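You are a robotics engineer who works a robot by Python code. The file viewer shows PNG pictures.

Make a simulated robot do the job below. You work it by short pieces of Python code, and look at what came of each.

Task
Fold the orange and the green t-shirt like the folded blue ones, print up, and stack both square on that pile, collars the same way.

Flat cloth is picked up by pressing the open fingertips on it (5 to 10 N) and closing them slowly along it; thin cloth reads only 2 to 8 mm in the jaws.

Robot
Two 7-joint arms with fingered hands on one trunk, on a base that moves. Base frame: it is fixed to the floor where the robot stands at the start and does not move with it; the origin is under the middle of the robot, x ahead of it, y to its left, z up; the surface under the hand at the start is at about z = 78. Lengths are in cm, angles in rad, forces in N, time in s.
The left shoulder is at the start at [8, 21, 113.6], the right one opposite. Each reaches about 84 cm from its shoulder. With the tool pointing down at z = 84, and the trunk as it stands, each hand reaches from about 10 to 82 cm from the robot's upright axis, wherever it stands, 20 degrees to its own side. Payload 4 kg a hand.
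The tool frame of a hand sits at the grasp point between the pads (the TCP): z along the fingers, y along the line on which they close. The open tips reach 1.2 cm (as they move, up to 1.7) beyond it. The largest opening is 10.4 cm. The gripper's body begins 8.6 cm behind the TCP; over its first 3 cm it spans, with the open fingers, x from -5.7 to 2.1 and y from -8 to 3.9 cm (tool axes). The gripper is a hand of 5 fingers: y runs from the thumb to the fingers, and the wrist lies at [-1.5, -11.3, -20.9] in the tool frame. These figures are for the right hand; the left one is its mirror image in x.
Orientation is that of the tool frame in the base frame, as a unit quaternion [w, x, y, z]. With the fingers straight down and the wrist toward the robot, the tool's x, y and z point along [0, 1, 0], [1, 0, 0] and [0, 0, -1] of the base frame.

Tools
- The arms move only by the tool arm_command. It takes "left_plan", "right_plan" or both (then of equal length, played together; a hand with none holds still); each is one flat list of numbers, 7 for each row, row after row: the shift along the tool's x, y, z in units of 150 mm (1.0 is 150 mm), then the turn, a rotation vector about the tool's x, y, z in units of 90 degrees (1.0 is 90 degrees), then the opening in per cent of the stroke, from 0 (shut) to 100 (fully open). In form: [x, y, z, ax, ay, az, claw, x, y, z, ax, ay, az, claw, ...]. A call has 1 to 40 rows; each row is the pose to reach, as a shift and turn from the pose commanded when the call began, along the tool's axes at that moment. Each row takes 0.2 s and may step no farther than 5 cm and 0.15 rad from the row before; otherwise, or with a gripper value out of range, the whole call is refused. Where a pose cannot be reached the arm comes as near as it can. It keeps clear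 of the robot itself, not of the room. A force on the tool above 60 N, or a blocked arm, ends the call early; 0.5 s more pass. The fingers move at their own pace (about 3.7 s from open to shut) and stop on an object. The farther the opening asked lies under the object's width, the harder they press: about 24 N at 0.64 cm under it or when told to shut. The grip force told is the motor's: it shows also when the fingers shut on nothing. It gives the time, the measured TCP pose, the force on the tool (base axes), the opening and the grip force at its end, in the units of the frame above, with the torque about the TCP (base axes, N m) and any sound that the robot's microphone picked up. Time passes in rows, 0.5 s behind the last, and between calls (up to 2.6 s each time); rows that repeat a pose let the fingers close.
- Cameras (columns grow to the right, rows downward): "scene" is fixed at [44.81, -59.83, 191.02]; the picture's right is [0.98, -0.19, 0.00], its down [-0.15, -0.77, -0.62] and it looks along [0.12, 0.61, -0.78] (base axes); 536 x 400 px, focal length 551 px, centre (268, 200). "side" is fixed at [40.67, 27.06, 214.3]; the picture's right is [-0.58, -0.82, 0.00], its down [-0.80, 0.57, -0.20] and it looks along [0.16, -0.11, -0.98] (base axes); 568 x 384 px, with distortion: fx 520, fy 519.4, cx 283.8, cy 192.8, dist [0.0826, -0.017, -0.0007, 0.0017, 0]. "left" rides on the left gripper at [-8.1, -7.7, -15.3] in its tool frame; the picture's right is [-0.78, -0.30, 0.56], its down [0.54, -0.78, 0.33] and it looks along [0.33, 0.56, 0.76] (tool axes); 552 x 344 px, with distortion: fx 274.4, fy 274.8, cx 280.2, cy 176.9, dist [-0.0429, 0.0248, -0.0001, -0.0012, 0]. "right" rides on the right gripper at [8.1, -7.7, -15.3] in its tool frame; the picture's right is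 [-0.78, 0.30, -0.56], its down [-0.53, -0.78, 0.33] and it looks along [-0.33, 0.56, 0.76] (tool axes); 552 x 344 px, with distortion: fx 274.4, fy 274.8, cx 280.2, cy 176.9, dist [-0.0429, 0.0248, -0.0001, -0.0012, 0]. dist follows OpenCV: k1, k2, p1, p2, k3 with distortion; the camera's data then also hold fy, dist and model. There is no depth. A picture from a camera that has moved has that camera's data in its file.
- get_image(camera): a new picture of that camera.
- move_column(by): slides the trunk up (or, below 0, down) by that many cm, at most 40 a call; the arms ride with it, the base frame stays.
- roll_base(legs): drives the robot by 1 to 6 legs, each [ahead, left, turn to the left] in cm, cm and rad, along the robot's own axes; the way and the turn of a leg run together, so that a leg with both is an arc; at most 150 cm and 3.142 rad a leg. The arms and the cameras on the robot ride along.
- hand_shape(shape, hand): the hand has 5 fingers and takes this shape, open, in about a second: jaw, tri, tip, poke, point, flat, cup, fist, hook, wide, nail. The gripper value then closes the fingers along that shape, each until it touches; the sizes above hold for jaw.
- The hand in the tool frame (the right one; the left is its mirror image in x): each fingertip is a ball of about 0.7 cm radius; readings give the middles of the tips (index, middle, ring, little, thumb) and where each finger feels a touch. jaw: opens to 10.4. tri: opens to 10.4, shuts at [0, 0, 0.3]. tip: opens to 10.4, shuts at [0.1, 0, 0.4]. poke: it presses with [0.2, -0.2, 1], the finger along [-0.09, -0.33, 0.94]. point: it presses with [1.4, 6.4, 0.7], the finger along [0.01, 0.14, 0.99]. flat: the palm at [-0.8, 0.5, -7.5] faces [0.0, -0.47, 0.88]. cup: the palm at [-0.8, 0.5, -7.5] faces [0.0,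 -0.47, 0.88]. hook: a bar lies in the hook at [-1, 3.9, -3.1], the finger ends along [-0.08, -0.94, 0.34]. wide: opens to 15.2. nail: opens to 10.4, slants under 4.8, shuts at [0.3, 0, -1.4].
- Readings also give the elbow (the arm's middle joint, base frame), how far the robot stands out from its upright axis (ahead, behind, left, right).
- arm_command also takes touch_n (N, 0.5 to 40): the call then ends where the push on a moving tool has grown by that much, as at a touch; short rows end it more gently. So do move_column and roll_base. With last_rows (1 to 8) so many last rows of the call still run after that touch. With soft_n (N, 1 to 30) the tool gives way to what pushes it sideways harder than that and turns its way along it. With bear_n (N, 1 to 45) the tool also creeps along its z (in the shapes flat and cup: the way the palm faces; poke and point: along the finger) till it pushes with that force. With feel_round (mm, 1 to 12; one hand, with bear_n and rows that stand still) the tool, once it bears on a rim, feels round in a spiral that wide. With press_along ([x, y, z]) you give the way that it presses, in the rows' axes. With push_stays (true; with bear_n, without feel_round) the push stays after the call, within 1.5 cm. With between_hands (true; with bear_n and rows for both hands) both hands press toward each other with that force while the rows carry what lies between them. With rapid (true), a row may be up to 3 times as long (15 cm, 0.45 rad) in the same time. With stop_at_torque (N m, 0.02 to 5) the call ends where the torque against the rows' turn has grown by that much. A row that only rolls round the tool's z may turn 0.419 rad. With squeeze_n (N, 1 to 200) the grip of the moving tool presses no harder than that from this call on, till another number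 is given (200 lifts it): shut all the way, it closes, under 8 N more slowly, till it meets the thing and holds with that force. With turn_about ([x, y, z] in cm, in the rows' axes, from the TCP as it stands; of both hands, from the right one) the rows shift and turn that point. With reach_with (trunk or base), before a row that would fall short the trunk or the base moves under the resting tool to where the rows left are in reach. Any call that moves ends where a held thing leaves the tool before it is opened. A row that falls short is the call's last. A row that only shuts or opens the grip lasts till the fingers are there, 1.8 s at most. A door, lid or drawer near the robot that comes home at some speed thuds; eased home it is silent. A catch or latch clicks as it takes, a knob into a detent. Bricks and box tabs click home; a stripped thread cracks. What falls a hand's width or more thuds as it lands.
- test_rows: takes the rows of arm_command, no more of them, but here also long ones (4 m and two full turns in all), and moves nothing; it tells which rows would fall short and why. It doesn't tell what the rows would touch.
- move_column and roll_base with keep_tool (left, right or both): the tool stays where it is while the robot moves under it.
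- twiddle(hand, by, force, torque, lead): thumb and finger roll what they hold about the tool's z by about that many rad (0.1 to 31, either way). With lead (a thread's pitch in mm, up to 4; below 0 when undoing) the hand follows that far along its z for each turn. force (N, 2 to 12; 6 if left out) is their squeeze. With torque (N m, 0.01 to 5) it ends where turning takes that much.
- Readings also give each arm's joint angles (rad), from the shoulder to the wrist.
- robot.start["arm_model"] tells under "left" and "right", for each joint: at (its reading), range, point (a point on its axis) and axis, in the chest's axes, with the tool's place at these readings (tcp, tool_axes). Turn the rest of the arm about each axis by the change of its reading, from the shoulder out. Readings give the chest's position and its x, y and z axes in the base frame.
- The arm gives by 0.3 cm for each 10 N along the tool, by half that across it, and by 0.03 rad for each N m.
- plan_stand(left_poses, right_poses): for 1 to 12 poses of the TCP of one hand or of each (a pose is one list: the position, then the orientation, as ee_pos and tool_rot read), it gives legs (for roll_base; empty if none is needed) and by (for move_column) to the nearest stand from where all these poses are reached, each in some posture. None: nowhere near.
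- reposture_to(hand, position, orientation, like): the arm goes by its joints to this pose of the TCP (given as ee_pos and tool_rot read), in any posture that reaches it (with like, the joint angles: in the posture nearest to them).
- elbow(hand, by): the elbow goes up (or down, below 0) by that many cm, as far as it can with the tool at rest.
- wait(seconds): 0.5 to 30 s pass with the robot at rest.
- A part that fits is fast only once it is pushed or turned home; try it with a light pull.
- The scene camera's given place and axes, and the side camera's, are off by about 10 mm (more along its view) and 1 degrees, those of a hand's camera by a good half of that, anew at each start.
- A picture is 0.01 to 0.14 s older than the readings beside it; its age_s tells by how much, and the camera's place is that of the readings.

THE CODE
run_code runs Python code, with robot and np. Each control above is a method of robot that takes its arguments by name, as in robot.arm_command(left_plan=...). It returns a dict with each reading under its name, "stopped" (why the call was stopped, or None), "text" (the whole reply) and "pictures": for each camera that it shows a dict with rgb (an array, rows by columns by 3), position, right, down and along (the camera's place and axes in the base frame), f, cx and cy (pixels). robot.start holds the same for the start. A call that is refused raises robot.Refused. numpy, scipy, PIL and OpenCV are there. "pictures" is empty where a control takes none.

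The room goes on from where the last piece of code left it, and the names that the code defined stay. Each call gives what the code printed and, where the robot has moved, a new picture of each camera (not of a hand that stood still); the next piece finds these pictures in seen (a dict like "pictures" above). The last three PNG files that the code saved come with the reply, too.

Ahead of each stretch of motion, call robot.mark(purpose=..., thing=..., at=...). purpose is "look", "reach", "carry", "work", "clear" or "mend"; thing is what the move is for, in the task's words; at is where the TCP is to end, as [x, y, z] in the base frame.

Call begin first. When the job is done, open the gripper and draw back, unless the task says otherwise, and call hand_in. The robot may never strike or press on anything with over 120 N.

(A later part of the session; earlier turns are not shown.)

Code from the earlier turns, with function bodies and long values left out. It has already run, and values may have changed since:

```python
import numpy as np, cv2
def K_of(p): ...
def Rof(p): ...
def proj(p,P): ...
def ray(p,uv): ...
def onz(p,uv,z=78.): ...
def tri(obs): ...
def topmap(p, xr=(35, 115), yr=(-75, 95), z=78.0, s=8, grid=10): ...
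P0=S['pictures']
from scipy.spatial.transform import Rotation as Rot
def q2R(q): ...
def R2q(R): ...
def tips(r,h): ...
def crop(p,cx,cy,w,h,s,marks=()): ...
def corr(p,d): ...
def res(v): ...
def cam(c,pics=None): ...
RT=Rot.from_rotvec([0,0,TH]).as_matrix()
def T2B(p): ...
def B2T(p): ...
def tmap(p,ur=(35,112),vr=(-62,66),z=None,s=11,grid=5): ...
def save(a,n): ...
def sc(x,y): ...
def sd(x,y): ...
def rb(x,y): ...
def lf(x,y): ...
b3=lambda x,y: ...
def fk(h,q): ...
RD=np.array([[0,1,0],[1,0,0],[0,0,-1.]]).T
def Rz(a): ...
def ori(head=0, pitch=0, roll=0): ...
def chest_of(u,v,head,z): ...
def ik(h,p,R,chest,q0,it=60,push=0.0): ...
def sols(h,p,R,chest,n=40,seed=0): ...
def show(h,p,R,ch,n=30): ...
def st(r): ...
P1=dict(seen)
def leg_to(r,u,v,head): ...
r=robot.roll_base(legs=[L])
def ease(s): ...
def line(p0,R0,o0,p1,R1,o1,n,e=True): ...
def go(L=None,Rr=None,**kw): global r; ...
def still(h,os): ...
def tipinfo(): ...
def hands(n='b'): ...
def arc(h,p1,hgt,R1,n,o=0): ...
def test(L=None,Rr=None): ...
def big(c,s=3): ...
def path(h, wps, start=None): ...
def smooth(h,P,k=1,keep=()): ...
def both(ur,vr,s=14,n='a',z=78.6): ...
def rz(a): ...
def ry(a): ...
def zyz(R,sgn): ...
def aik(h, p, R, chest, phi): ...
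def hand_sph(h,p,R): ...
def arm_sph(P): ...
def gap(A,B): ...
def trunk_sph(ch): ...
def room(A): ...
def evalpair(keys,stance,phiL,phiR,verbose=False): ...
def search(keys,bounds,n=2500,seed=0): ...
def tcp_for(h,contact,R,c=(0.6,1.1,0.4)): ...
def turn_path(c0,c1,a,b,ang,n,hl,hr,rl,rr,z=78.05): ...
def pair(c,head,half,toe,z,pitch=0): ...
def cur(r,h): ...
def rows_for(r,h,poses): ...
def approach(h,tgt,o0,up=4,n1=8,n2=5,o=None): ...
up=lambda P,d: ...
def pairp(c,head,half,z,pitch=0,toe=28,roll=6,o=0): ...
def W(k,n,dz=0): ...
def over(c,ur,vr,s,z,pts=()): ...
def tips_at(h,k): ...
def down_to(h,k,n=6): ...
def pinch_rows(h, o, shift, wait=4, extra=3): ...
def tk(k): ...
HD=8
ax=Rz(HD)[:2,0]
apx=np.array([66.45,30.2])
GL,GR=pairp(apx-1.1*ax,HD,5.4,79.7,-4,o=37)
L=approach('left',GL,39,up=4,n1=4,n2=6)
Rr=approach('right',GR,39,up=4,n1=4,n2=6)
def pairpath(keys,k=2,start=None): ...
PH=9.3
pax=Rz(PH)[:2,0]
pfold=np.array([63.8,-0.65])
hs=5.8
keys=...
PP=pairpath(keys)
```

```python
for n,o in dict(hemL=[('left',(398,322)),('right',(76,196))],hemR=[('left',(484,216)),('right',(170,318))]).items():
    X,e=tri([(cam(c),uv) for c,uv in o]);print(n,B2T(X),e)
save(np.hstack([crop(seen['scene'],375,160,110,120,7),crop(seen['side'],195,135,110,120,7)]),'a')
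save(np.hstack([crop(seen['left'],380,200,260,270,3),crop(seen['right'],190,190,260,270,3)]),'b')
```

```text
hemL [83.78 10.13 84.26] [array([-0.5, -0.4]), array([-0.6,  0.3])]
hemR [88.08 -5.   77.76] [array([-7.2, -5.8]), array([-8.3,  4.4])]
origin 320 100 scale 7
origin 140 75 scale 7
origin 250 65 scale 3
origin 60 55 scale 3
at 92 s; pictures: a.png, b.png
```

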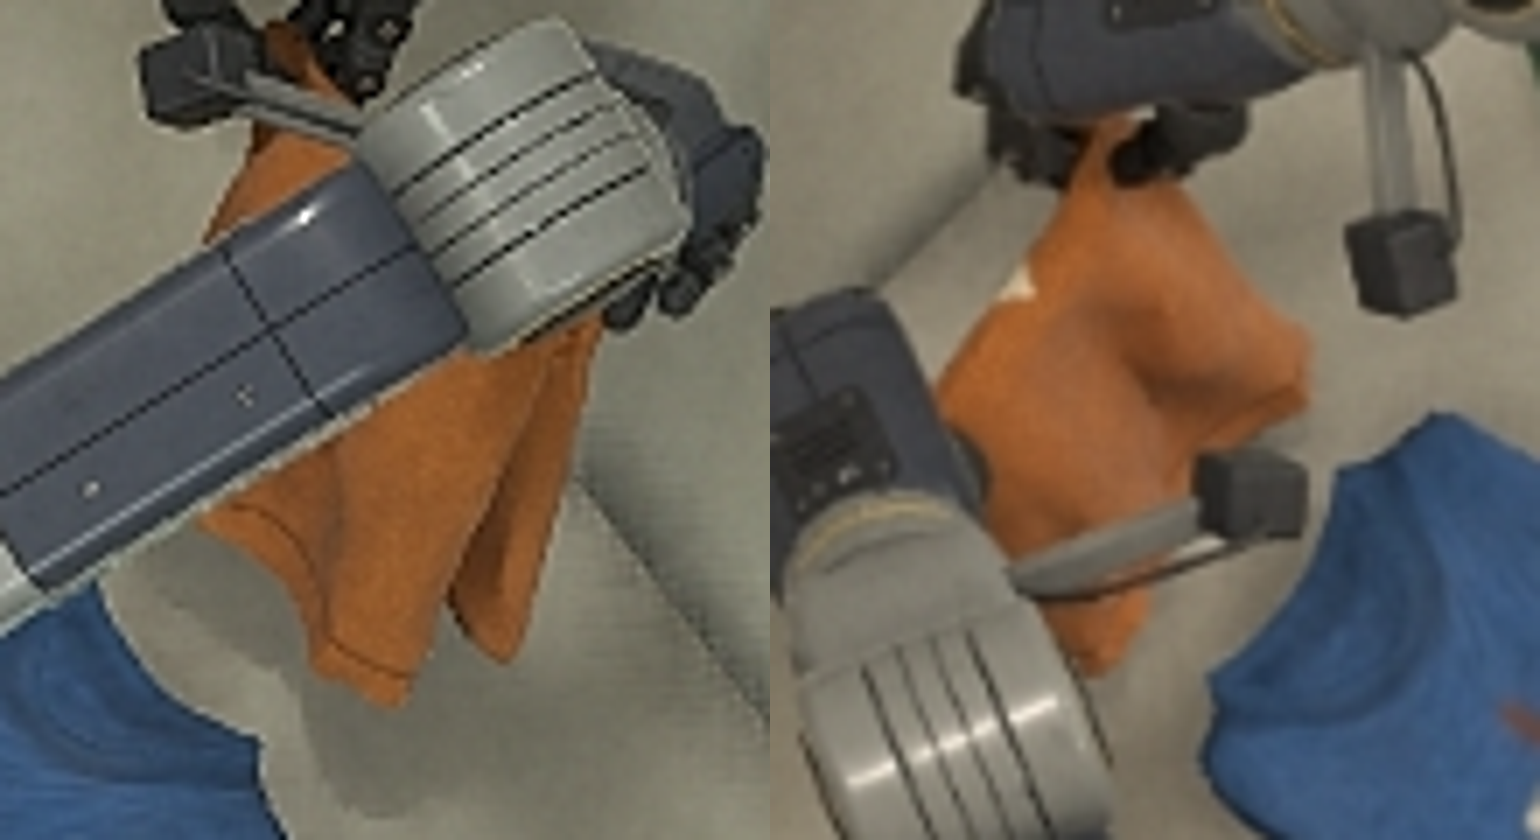

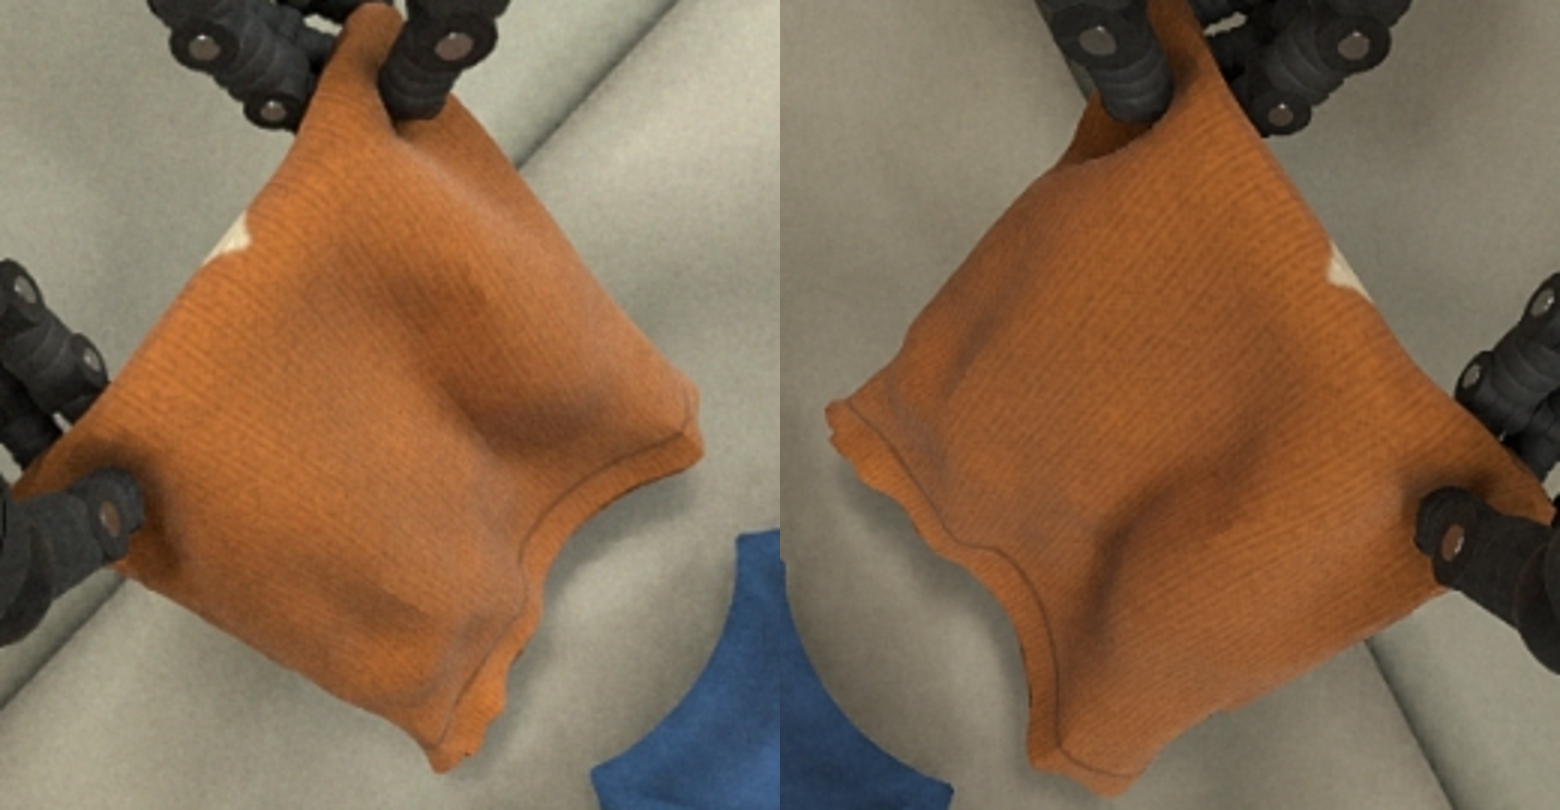

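```python
def lay(pf,axv,head,hs,dz=0):
    return [(pairp(pf+a*axv,head,hs,z+dz,p),n) for a,z,p,n in[(25.6,97.2,12,4),(19.5,96,15,5),(13,93.8,19,5),(7.5,89.3,22,6),(3.9,85.9,24,5),(2.1,84.3,24,4)]]
keys=lay(pfold,pax,PH,hs);PP=pairpath(keys)
print(evalpair([tuple(map(tk,k)) for k,n in keys],(22.06,14.17,.3,123.6),5,15,True))
if test(*PP):
    robot.mark(purpose='carry',thing='orange t-shirt',at=list(keys[-1][0][0][0]))
    go(*PP);st(r)
```

```text
mL0.88 mR0.77 arms10.4 hands2.0 room14.9 table14.6 trunk8.6 [-0.36  0.87 -0.11  1.08 -0.   -1.12  0.13] [ 50.  28. 103.] [ 0.29  0.92 -0.33  1.04  0.76 -1.24 -0.64] [ 52. -14. 104.]
mL0.84 mR0.73 arms10.4 hands2.0 room14.9 table10.7 trunk6.8 [-0.42  0.67 -0.14  1.36 -0.1  -1.17  0.21] [46. 29. 99.] [ 0.43  0.69 -0.41  1.37  0.77 -1.27 -0.61] [ 46. -15.  99.]
mL0.86 mR0.77 arms10.3 hands2.0 room14.9 table7.6 trunk5.4 [-0.49  0.45 -0.19  1.58 -0.26 -1.15  0.33] [40. 30. 96.] [ 0.69  0.46 -0.59  1.65  0.81 -1.24 -0.67] [ 38. -15.  96.]
mL0.92 mR0.62 arms10.0 hands2.0 room14.9 table5.9 trunk4.9 [-0.51  0.25 -0.31  1.65 -0.45 -1.05  0.52] [35. 33. 94.] [ 1.25  0.25 -1.08  1.77  0.88 -1.12 -0.85] [ 30. -14.  94.]
mL0.93 mR0.75 arms9.7 hands2.0 room14.9 table5.5 trunk5.1 [-0.42  0.14 -0.52  1.64 -0.61 -0.98  0.71] [32. 35. 94.] [-1.12 -0.2   1.35  1.79  0.96 -1.04 -1.04] [ 25. -12.  94.]
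mL0.94 mR0.77 arms9.5 hands2.0 room14.2 table5.4 trunk4.9 [-0.3   0.11 -0.69  1.63 -0.67 -0.98  0.79] [32. 36. 94.] [-0.78 -0.22  1.04  1.79  1.   -1.02 -1.12] [ 23. -11.  95.]
4.911953520976809
every row is in reach
stopped: None t 98.7
left [64.93  5.48 84.36] head/pitch/roll [-20.9  20.9   5.9] open 0.82 grip 12.3 F [ 0.7 -1.7  1.1] elbow [31. 35. 94.] q [-0.57  0.08 -0.39  1.65 -0.69 -0.96  0.76]
right [66.76 -5.97 84.33] head/pitch/roll [39.3 21.4 -5.9] open 1.1 grip 12.4 F [-0.3  1.6  0.5] elbow [25. -5. 94.] q [ 0.4  -0.12  0.03  1.81  0.9  -1.18 -1.26]
base [22.06 14.17] 0.3 chest z 123.6
at 99 s; pictures: scene, right, left, side
```

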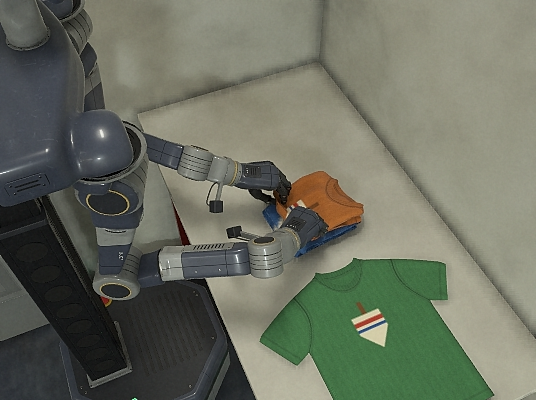

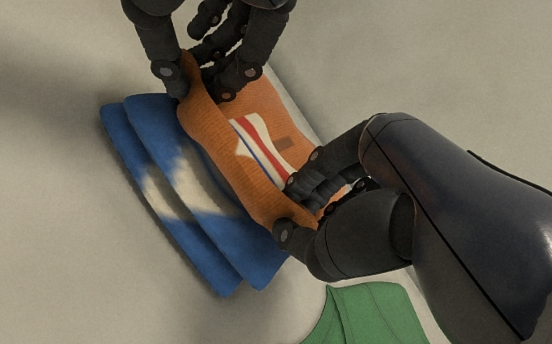

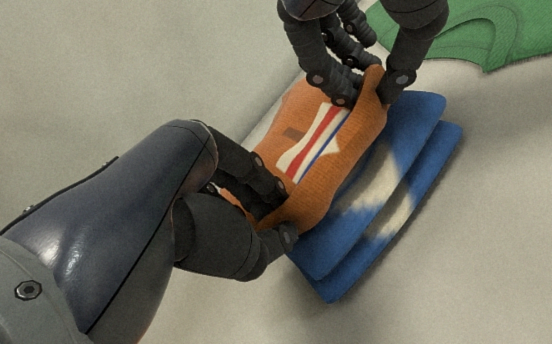

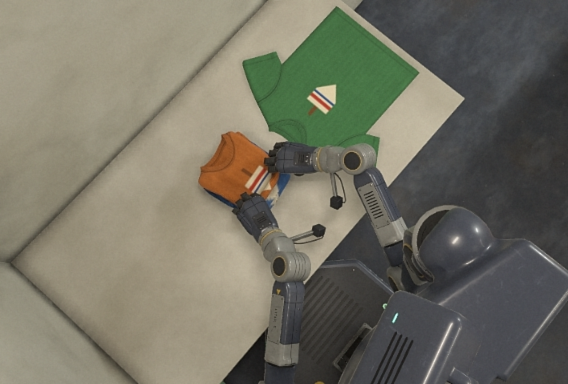

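```python
BLUE=np.array([[81.8,7.1],[79.6,10],[62.5,6.9],[65,-8.4],[82.3,-6.3],[83.5,-1.9]])
def pilemap(c,z,ur=(55,92),vr=(-17,19),s=20):
    a=tmap(cam(c),ur=ur,vr=vr,s=s,z=z)
    cv2.polylines(a,[np.c_[(vr[1]-BLUE[:,1])*s,(ur[1]-BLUE[:,0])*s].astype(np.int32)],True,(0,255,255),1);return a
save(np.hstack([pilemap('side',82.8),pilemap('scene',82.8)]),'a');save(np.hstack([pilemap('left',82.8),pilemap('right',82.8)]),'b')
```

```text
at 99 s; pictures: a.png, b.png
```

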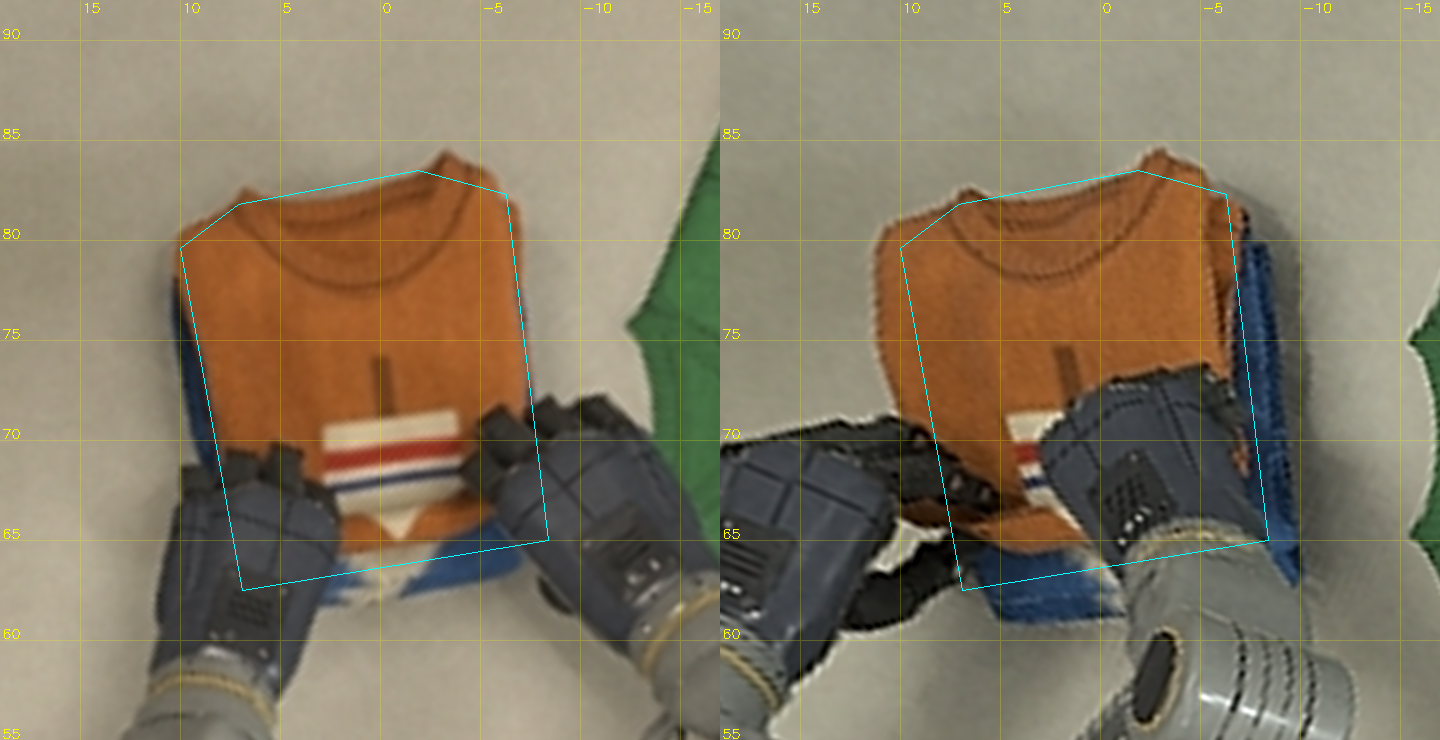

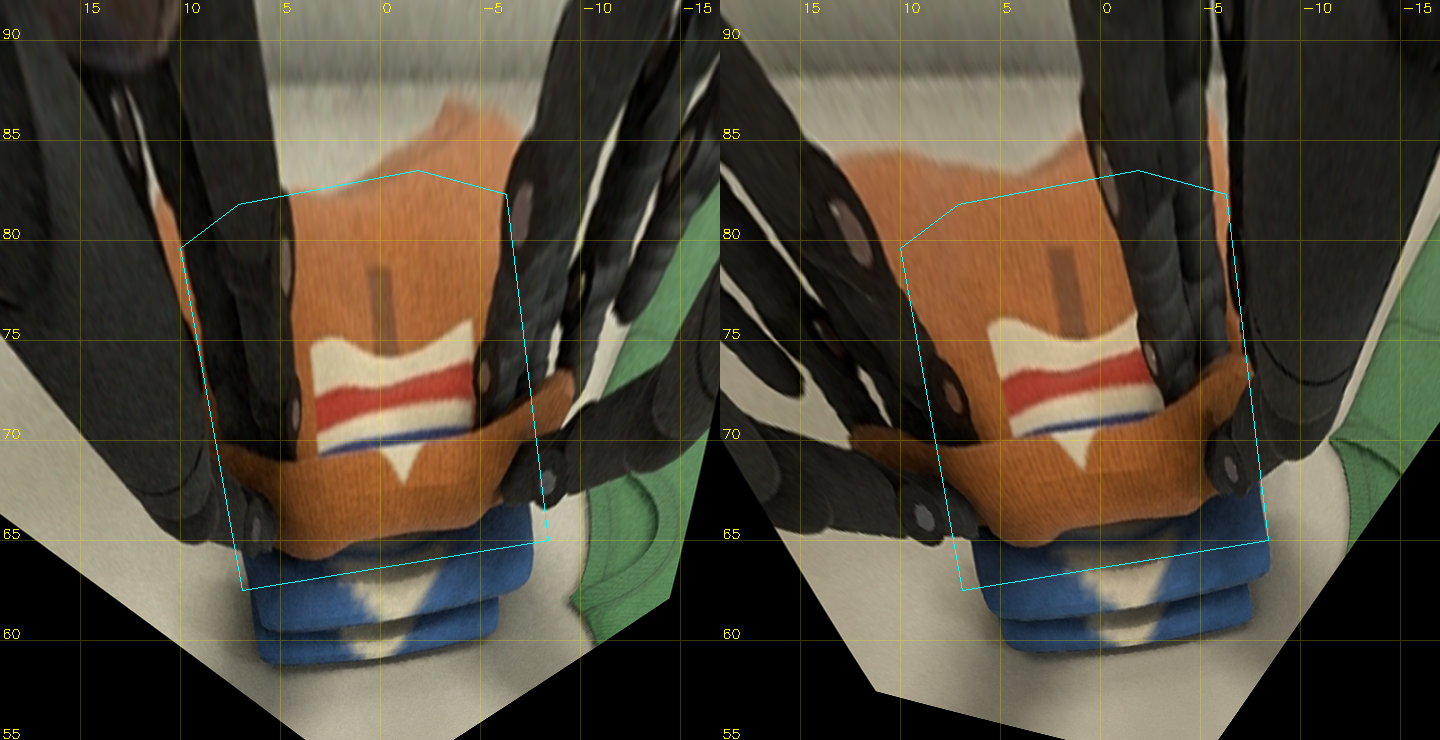

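```python
def release(pf,axv,head,a0,z0):
    k0=pairp(pf+a0*axv,head,hs,z0,24);k1=pairp(pf+(a0-1.3)*axv,head,hs+.6,z0+.4,8,o=36);k2=pairp(pf+(a0-5.6)*axv,head,hs+.6,z0+.5,0,o=36);k3=pairp(pf+(a0-6)*axv,head,hs+1,z0+5,0,o=36)
    PP=[]
    for i,h in enumerate(('left','right')):
        P=path(h,[W(k0[i],3)]);P+=path(h,[W(k1[i],6),W(k2[i],6),W(k3[i],3)],start=(P[-1][0],P[-1][1],12));PP.append(P)
    return PP
L,Rr=release(pfold,pax,PH,1.4,84.2)
L+=path('left',[([70,21,93],ori(-15),28,9)],start=L[-1]);Rr+=path('right',[([64,-4,93],ori(0),28,9)],start=Rr[-1])
L=smooth('left',L);Rr=smooth('right',Rr)
print('right foot',B2T(onz(cam('right',P1),[(249,270),(249,265),(303,262)],1.5)))
if test(L,Rr):
    robot.mark(purpose='clear',thing='orange t-shirt',at=list(L[-1][0]))
    go(L,Rr);st(r)
```

```text
right foot [[ 46.59 -49.26   1.5 ]
 [ 48.52 -48.88   1.5 ]
 [ 55.26 -76.54   1.5 ]]
every row is in reach
stopped: None t 105.3
left [70.07 21.02 92.9 ] head/pitch/roll [-15.3   0.1  -0.2] open 2.88 grip 0.1 F [ 0.  -1.2  0.2] elbow [38. 34. 95.] q [-0.21  0.33 -0.12  1.87  0.   -1.55  0.07]
right [64.07 -3.98 92.98] head/pitch/roll [ 0.2 -0.1 -0.2] open 3.0 grip 0.1 F [-1.9 -1.1  1. ] elbow [31. -7. 94.] q [ 0.12  0.08 -0.19  2.17 -0.04 -1.61  0.06]
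base [22.06 14.17] 0.3 chest z 123.6
at 105 s; pictures: scene, right, left, side
```

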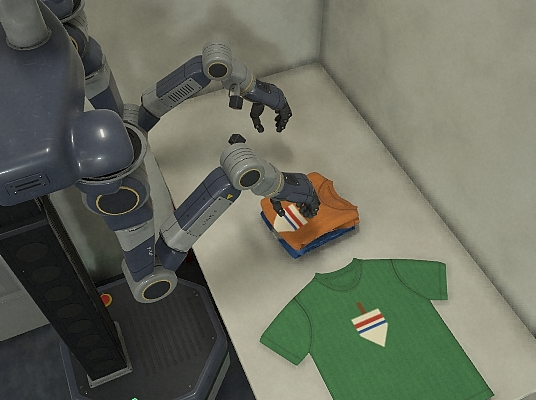

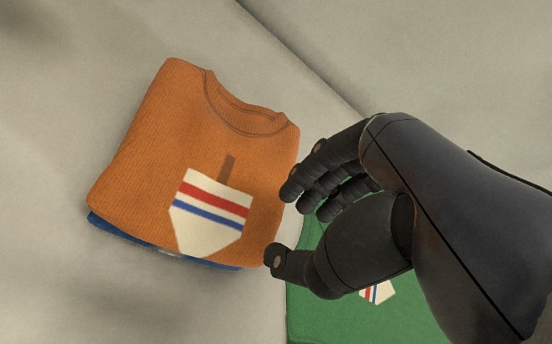

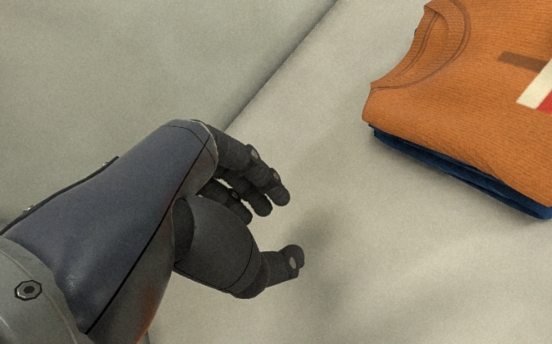

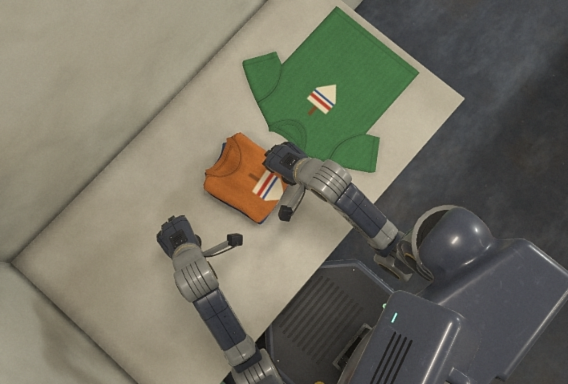

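```python
save(np.hstack([pilemap('side',83.2),pilemap('scene',83.2)]),'a');save(np.hstack([big('left',1.5),big('right',1.5)]),'c')
```

```text
at 105 s; pictures: a.png, c.png
```

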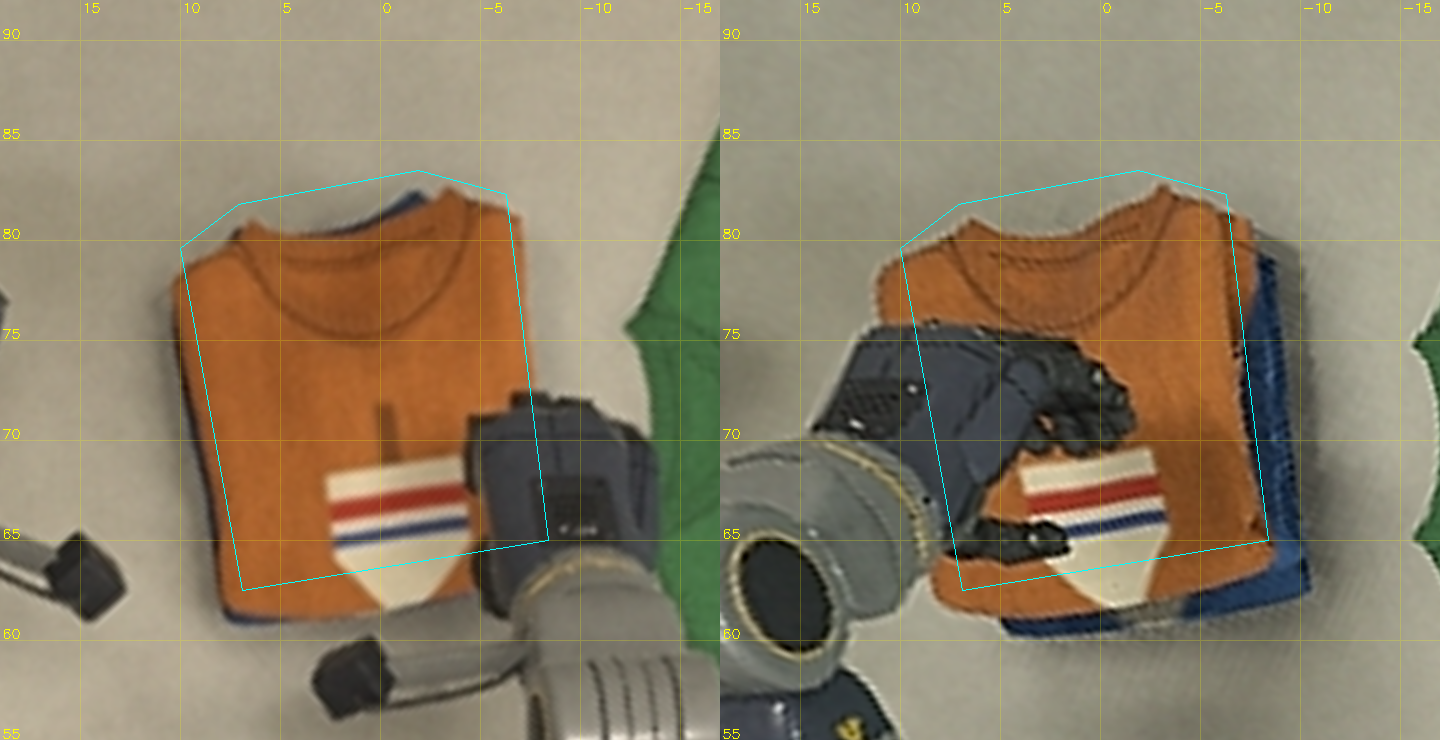

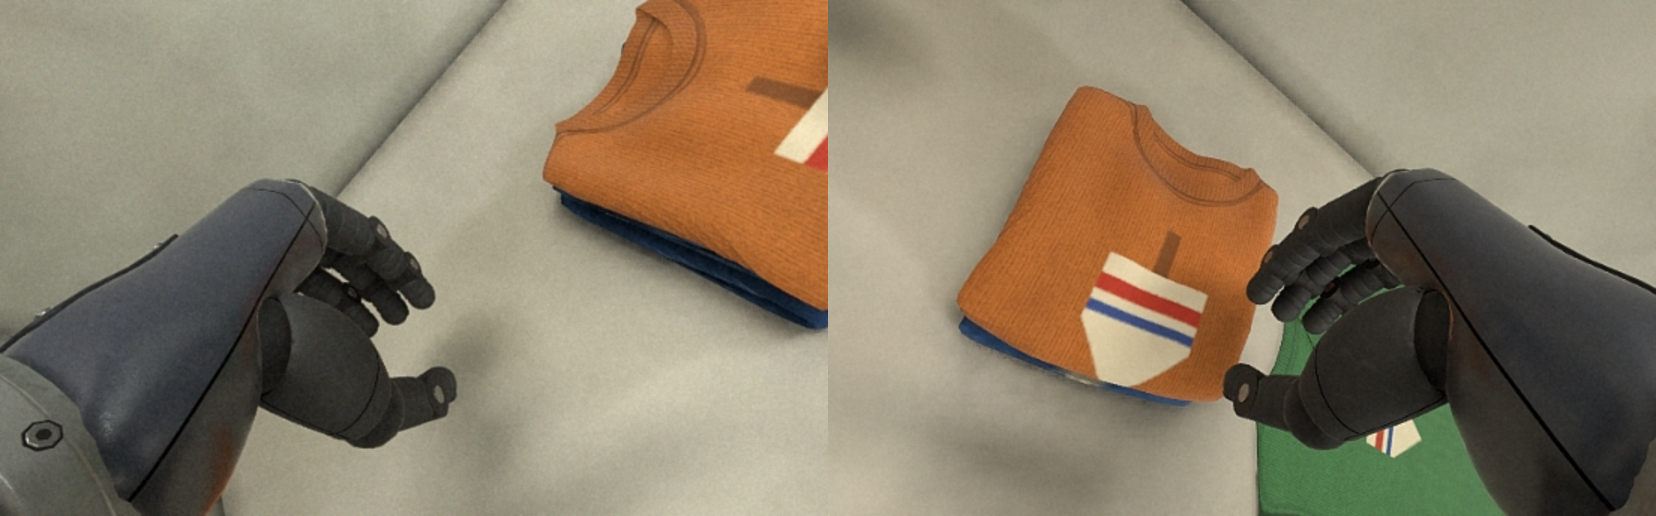

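```python
st(r)
a=np.hstack([crop(P0['scene'],312,218,110,100,6),crop(seen['scene'],312,218,110,100,6)]);b=np.hstack([crop(P0['side'],246,178,110,100,6),crop(seen['side'],246,178,110,100,6)])
im=np.vstack([a,b]).copy()
for x in range(0,660,60):
    for o in(0,660):cv2.line(im,(x+o,0),(x+o,1200),(255,255,0),1)
for y in range(0,1200,60):cv2.line(im,(0,y),(1320,y),(255,255,0),1)
save(im,'a')
for n,o in dict(tipL=[('left',(556/1.5,125/1.5)),('right',((1143-828)/1.5,104/1.5))],tipR=[('left',(640/1.5,8/1.5)),('right',((1253-828)/1.5,168/1.5))],stick=[('left',(749/1.5,84/1.5)),('right',((1176-828)/1.5,233/1.5))],prL=[('left',(774/1.5,155/1.5)),('right',((1110-828)/1.5,253/1.5))]).items():
    X,e=tri([(cam(c),uv) for c,uv in o]);print(n,B2T(X),e)
def flipkey(u,z,al,pit,vl=-24.8,vr=-50.6,d=7.0,hl=-15):
    a=np.radians(al);Rp=RT@Rot.from_rotvec([0,-np.radians(pit),0]).as_matrix()
    return (T2B([u+d*np.cos(a),vl,z+d*np.sin(a)]),Rp@Rz(hl)@RD,0),(T2B([u,vr,z]),Rp@RD,0)
FK=[(85,79.3,0,0),(87,91,70,15),(90,105,86,30),(93,117.5,90,40),(85,112,93,35),(68,96,100,15),(59,87,120,5),(52,81.5,150,0)]
for stn in[(22,-31,0,123.6),(22,-31,0,127)]:
    print(stn,evalpair([tuple(map(tk,flipkey(*k))) for k in FK],stn,5,10,True))
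```

```text
stopped: None t 105.3
left [70.07 21.02 92.9 ] head/pitch/roll [-15.3   0.1  -0.2] open 2.88 grip 0.1 F [ 0.  -1.2  0.2] elbow [38. 34. 95.] q [-0.21  0.33 -0.12  1.87  0.   -1.55  0.07]
right [64.07 -3.98 92.98] head/pitch/roll [ 0.2 -0.1 -0.2] open 3.0 grip 0.1 F [-1.9 -1.1  1. ] elbow [31. -7. 94.] q [ 0.12  0.08 -0.19  2.17 -0.04 -1.61  0.06]
base [22.06 14.17] 0.3 chest z 123.6
origin 257 168 scale 6
origin 257 168 scale 6
origin 191 128 scale 6
origin 191 128 scale 6
tipL [80.59  6.49 83.52] [array([-0.6, -1.2]), array([-1. ,  0.8])]
tipR [82.18 -3.47 83.87] [array([-0.9, -2.1]), array([-1.5,  1.1])]
stick [71.66 -0.21 84.78] [array([-1.1, -2. ]), array([-1.5,  1.2])]
prL [67.99  2.66 84.52] [array([-1. , -1.7]), array([-1.3,  1. ])]
mL0.41 mR1.03 arms16.2 hands6.9 room10.5 table9.0 trunk10.0 [-0.18  0.93 -0.1   0.45  0.12 -0.73 -0.07] [ 52. -14. 104.] [ 0.17  0.56 -0.29  1.06  0.09 -0.96  0.11] [ 44. -55.  97.]
mL0.89 mR1.01 arms17.1 hands7.3 room16.1 table8.6 trunk9.5 [-0.16  0.75 -0.13  1.27  0.02 -1.12  0.  ] [ 49. -13. 100.] [ 0.22  0.54 -0.32  1.39  0.06 -1.    0.13] [ 43. -56.  97.]
mL0.84 mR0.99 arms17.1 hands7.4 room17.5 table10.6 trunk10.4 [-0.17  0.88 -0.11  1.44 -0.03 -1.17 -0.02] [ 51. -14. 103.] [ 0.2   0.67 -0.28  1.54  0.05 -1.02  0.14] [ 46. -56.  99.]
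mL0.85 mR0.97 arms17.0 hands7.3 room16.4 table15.2 trunk12.1 [-0.18  1.12 -0.09  1.36 -0.04 -1.16 -0.06] [ 56. -15. 109.] [ 0.15  0.9  -0.22  1.5   0.06 -1.04  0.14] [ 52. -56. 103.]
mL0.63 mR0.76 arms16.9 hands7.4 room24.1 table10.5 trunk10.1 [-0.21  0.9  -0.11  1.71 -0.08 -1.37 -0.02] [ 52. -14. 103.] [ 0.23  0.66 -0.29  1.81  0.05 -1.19  0.15] [ 46. -56.  99.]
mL0.35 mR0.38 arms16.3 hands7.8 room38.7 table5.7 trunk6.3 [-0.23  0.35 -0.25  2.19 -0.15 -1.66  0.14] [ 38. -11.  95.] [ 1.3   0.16 -1.37  2.18  0.04 -1.31  0.16] [ 29. -57.  94.]
mL0.23 mR0.35 arms15.2 hands8.3 room48.0 table6.2 trunk4.3 [-1.15 -0.17  0.44  2.33 -0.25 -1.52  0.39] [26. -4. 94.] [-0.44 -0.37  0.34  2.22  0.01 -1.14  0.17] [ 18. -57.  96.]
mL0.28 mR0.37 arms14.7 hands8.7 room43.6 table11.0 trunk2.2 [-1.23 -0.56  0.09  2.29 -0.46 -1.32  0.92] [24.  6. 99.] [-0.26 -0.63  0.13  2.19 -0.03 -0.93  0.18] [ 11. -57. 101.]
(22, -31, 0, 123.6) 2.1982635151013206
mL0.21 mR0.92 arms16.3 hands6.9 room10.5 table12.3 trunk9.8 [-0.19  0.98 -0.09  0.24  0.14 -0.58 -0.09] [ 53. -14. 109.] [ 0.16  0.55 -0.29  0.96  0.08 -0.86  0.11] [ 44. -55. 100.]
mL0.98 mR1.11 arms17.1 hands7.3 room16.1 table11.5 trunk9.1 [-0.15  0.7  -0.13  1.23  0.01 -1.03  0.01] [ 47. -12. 103.] [ 0.23  0.5  -0.34  1.32  0.05 -0.89  0.14] [ 42. -56. 100.]
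mL0.92 mR1.06 arms17.1 hands7.4 room17.5 table13.0 trunk9.8 [-0.17  0.8  -0.12  1.44 -0.04 -1.09 -0.01] [ 50. -13. 105.] [ 0.21  0.6  -0.3   1.51  0.04 -0.92  0.15] [ 45. -56. 101.]
mL0.91 mR1.05 arms17.2 hands7.3 room16.4 table16.8 trunk11.4 [-0.18  1.03 -0.1   1.39 -0.05 -1.1  -0.05] [ 54. -14. 110.] [ 0.17  0.81 -0.24  1.5   0.04 -0.96  0.14] [ 50. -56. 105.]
mL0.72 mR0.77 arms17.1 hands7.4 room24.1 table12.5 trunk9.5 [-0.2   0.8  -0.12  1.73 -0.09 -1.29 -0.01] [ 49. -14. 105.] [ 0.26  0.57 -0.33  1.8   0.04 -1.08  0.15] [ 44. -56. 101.]
mL0.40 mR0.44 arms16.2 hands7.8 room38.7 table9.2 trunk5.9 [-0.11  0.23 -0.37  2.16 -0.16 -1.51  0.16] [ 35. -10.  97.] [-1.28 -0.16  1.2   2.12  0.02 -1.16  0.16] [ 26. -57.  97.]
mL0.31 mR0.44 arms15.1 hands8.3 room48.0 table10.3 trunk4.1 [-0.97 -0.26  0.26  2.26 -0.27 -1.36  0.44] [24. -2. 99.] [-0.38 -0.41  0.28  2.12 -0.01 -1.    0.18] [ 17. -57. 100.]
mL0.38 mR0.48 arms14.7 hands8.7 room43.1 table14.9 trunk3.5 [-1.22 -0.58  0.08  2.18 -0.48 -1.21  0.99] [ 23.   7. 103.] [-0.25 -0.63  0.12  2.08 -0.05 -0.82  0.2 ] [ 11. -57. 104.]
(22, -31, 0, 127) 3.0871419340851007
at 105 s; pictures: a.png
```

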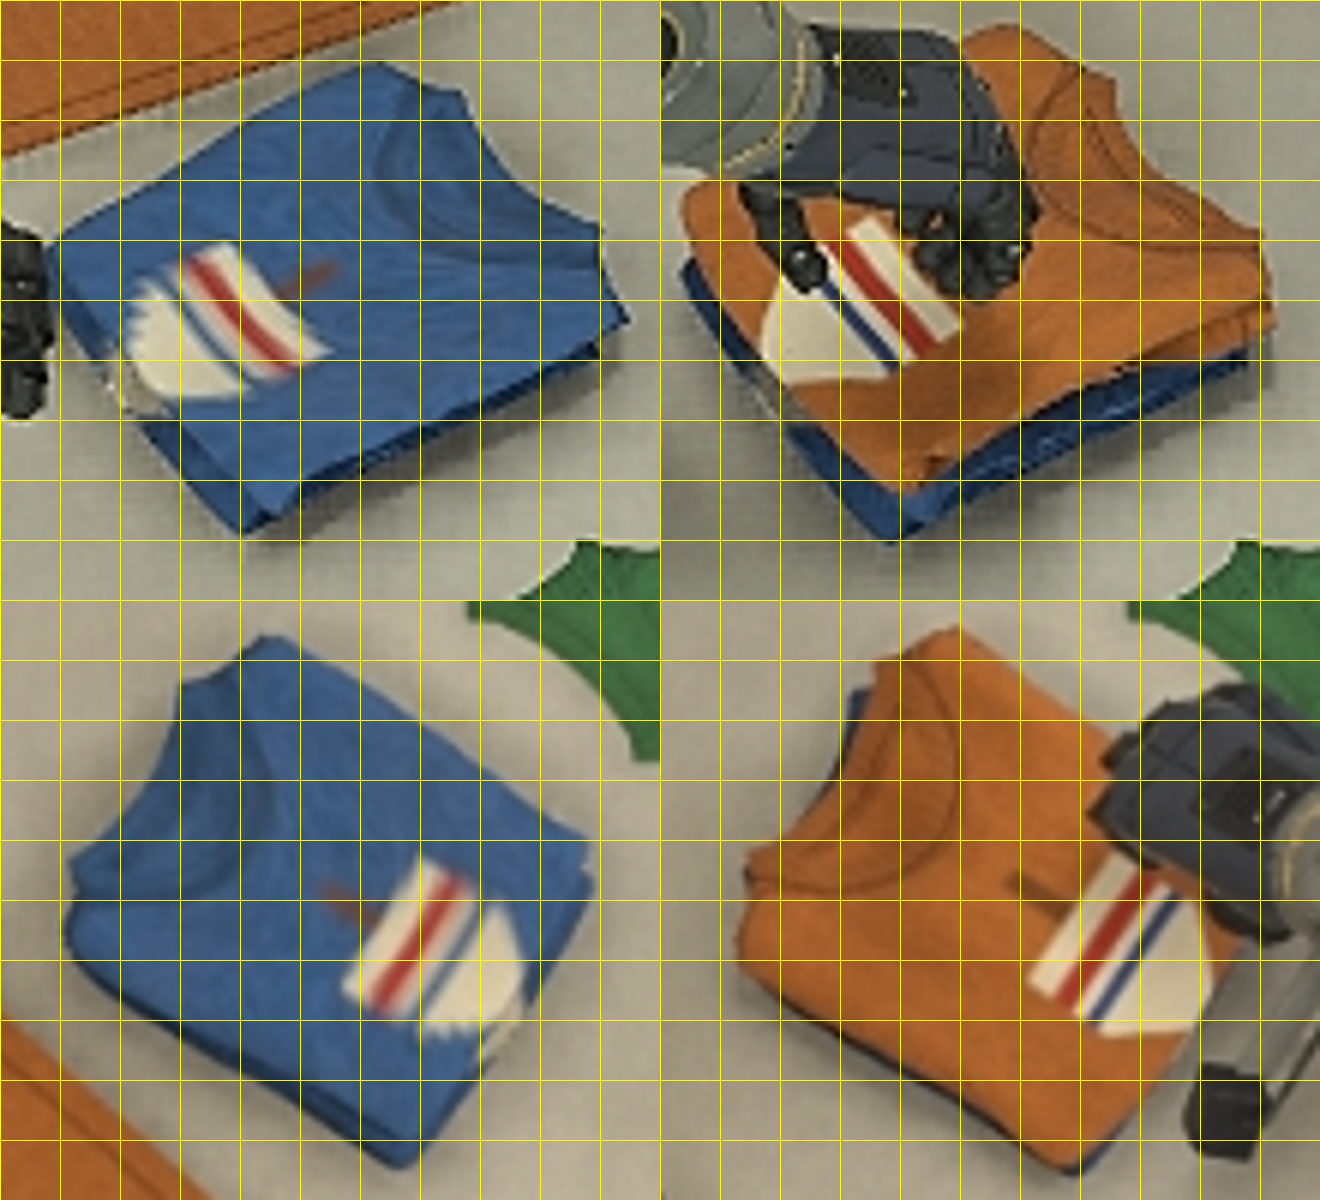

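```python
robot.mark(purpose='reach',thing='green t-shirt',at=list(T2B([92.7,-25.1,79.3])))
r=robot.roll_base(legs=[leg_to(r,22.5,-30,0)]);st(r)
GL=(T2B([92.7,-25.0,79.7]),ori(-15),28);GR=(T2B([85.2,-50.4,79.7]),ori(0),28)
L=line(*cur(r,'left'),28,GL[0]+[0,0,6],GL[1],28,11);Rr=line(*cur(r,'right'),28,GR[0]+[0,0,6],GR[1],28,11)
if test(L+[GL],Rr+[GR]): go(L,Rr);st(r)
```

```text
stopped: None t 108.5
left [ 70.62 -22.97  92.85] head/pitch/roll [-15.5   0.1  -0.2] open 2.88 grip 0.1 F [-0.5  1.8  0.4] elbow [ 38. -10.  95.] q [-0.21  0.33 -0.13  1.87 -0.   -1.55  0.07]
right [ 64.62 -47.95  92.97] head/pitch/roll [ 0.1 -0.  -0.2] open 3.0 grip 0.0 F [-1.9  0.7  0.3] elbow [ 31. -51.  94.] q [ 0.12  0.08 -0.18  2.17 -0.04 -1.61  0.06]
base [ 22.8  -29.74] -0.0 chest z 123.59
every row is in reach
stopped: None t 111.7
left [ 92.71 -24.9   85.77] head/pitch/roll [-14.8   0.1   0.2] open 2.88 grip 0.1 F [-1.2 -0.7 -0.5] elbow [ 53. -13. 104.] q [-0.2   0.92 -0.09  0.69  0.07 -0.96 -0.01]
right [ 85.19 -50.34  85.69] head/pitch/roll [ 0.1 -0.  -0.2] open 3.0 grip 0.1 F [-0.8  0.2 -1.6] elbow [ 45. -53.  97.] q [ 0.12  0.56 -0.14  1.27  0.06 -1.18  0.03]
base [ 22.8  -29.75] -0.0 chest z 123.59
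at 112 s; pictures: scene, right, left, side
```

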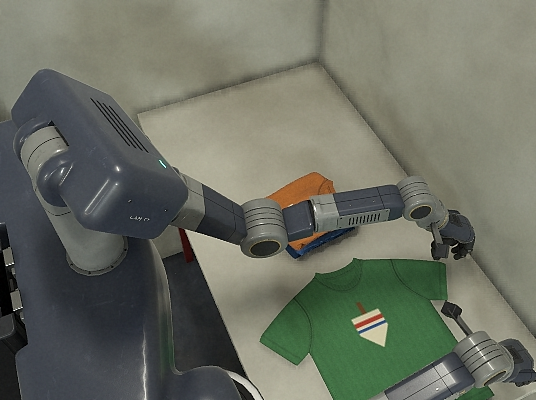

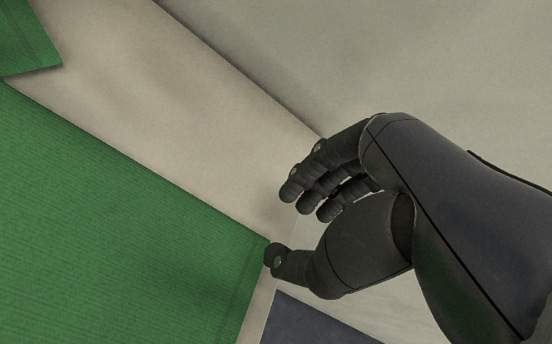

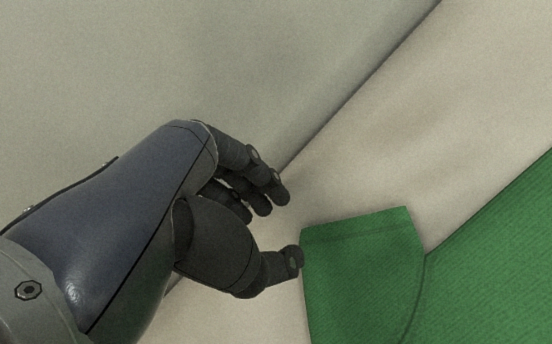

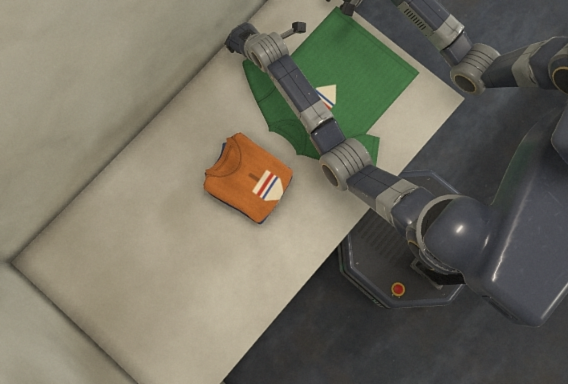

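```python
pts=list(tips_at('left',GL))+list(tips_at('right',GR))
save(np.hstack([over('left',(80,102),(-38,-12),28,78.4,pts),over('right',(74,96),(-60,-34),28,78.4,pts)]),'c')
save(np.hstack([pilemap('side',83.5),pilemap('scene',83.5)]),'a')
```

```text
at 112 s; pictures: c.png, a.png
```

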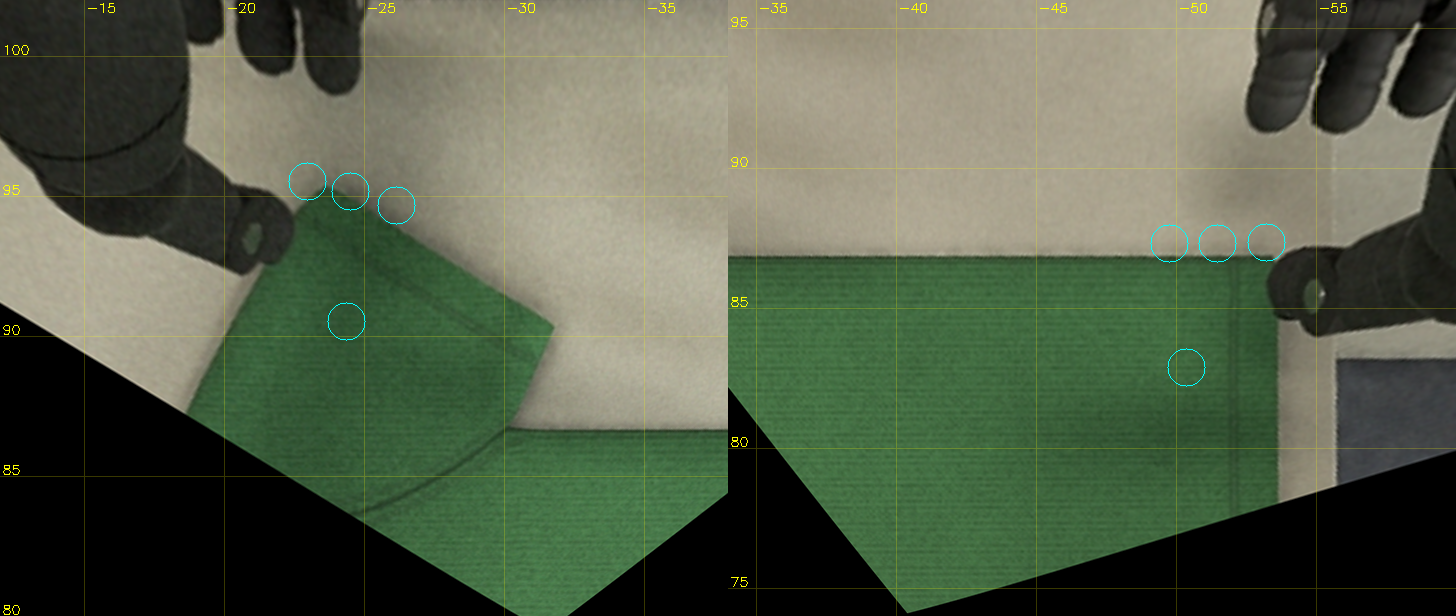

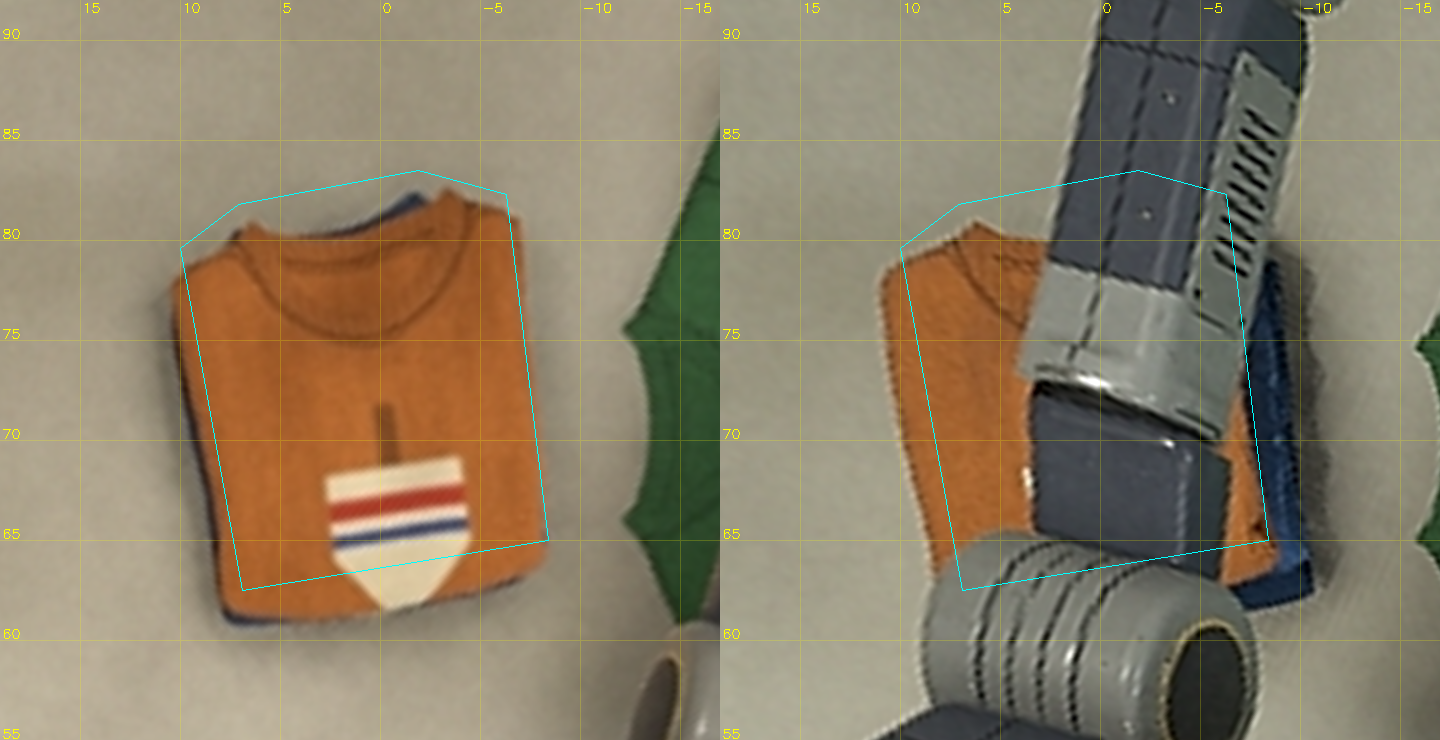

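```python
GL=(T2B([92.7,-25.2,79.6]),ori(-15),28);GR=(T2B([85.2,-50.6,79.6]),ori(0),28)
go(down_to('left',GL),down_to('right',GR));st(r)
go(pinch_rows('left',28,-0.8),pinch_rows('right',28,-0.8),bear_n=7,squeeze_n=11);st(r);tipinfo()
```

```text
stopped: None t 113.4
left [ 92.7  -25.3   79.62] head/pitch/roll [-14.9  -0.2  -0.3] open 2.88 grip 0.1 F [ 0.1 -1.6  0.2] elbow [ 53. -13. 104.] q [-0.21  0.93 -0.08  0.47  0.09 -0.75 -0.02]
right [ 85.22 -50.6   79.54] head/pitch/roll [-0.2 -0.1  0.2] open 3.0 grip 0.0 F [-1.  -1.  -1.3] elbow [ 44. -53.  97.] q [ 0.12  0.52 -0.14  1.13  0.06 -0.99  0.02]
base [ 22.8  -29.75] -0.0 chest z 123.6
stopped: None t 116.8
left [ 92.11 -25.05  79.17] head/pitch/roll [-14.8   0.4  -0.4] open 0.62 grip 10.9 F [0.3 0.4 7.1] elbow [ 52. -13. 103.] q [-0.21  0.89 -0.08  0.51  0.09 -0.74 -0.02]
right [ 84.51 -50.58  79.17] head/pitch/roll [-0.1  0.2  0.1] open 0.41 grip 10.9 F [-2.2 -0.3  7.4] elbow [ 43. -53.  96.] q [ 0.12  0.49 -0.14  1.14  0.06 -0.98  0.02]
base [ 22.8  -29.75] 0.1 chest z 123.6
left tips [[-0.57, 0.84, 0.38], [1.14, 0.69, 0.31], [2.64, 0.45, 0.06], [4.31, 0.75, -1.25], [-0.01, -0.51, 0.08]] {'left_touch': [[-0.96, 0.89, 1.27], None, None, None, None]}
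right tips [[0.57, 0.76, 0.29], [-1.17, 0.58, 0.24], [-2.84, 0.14, 0.01], [-4.29, 0.4, -1.23], [0.04, -0.71, 0.19]] {}
at 117 s; pictures: scene, right, left, side
```

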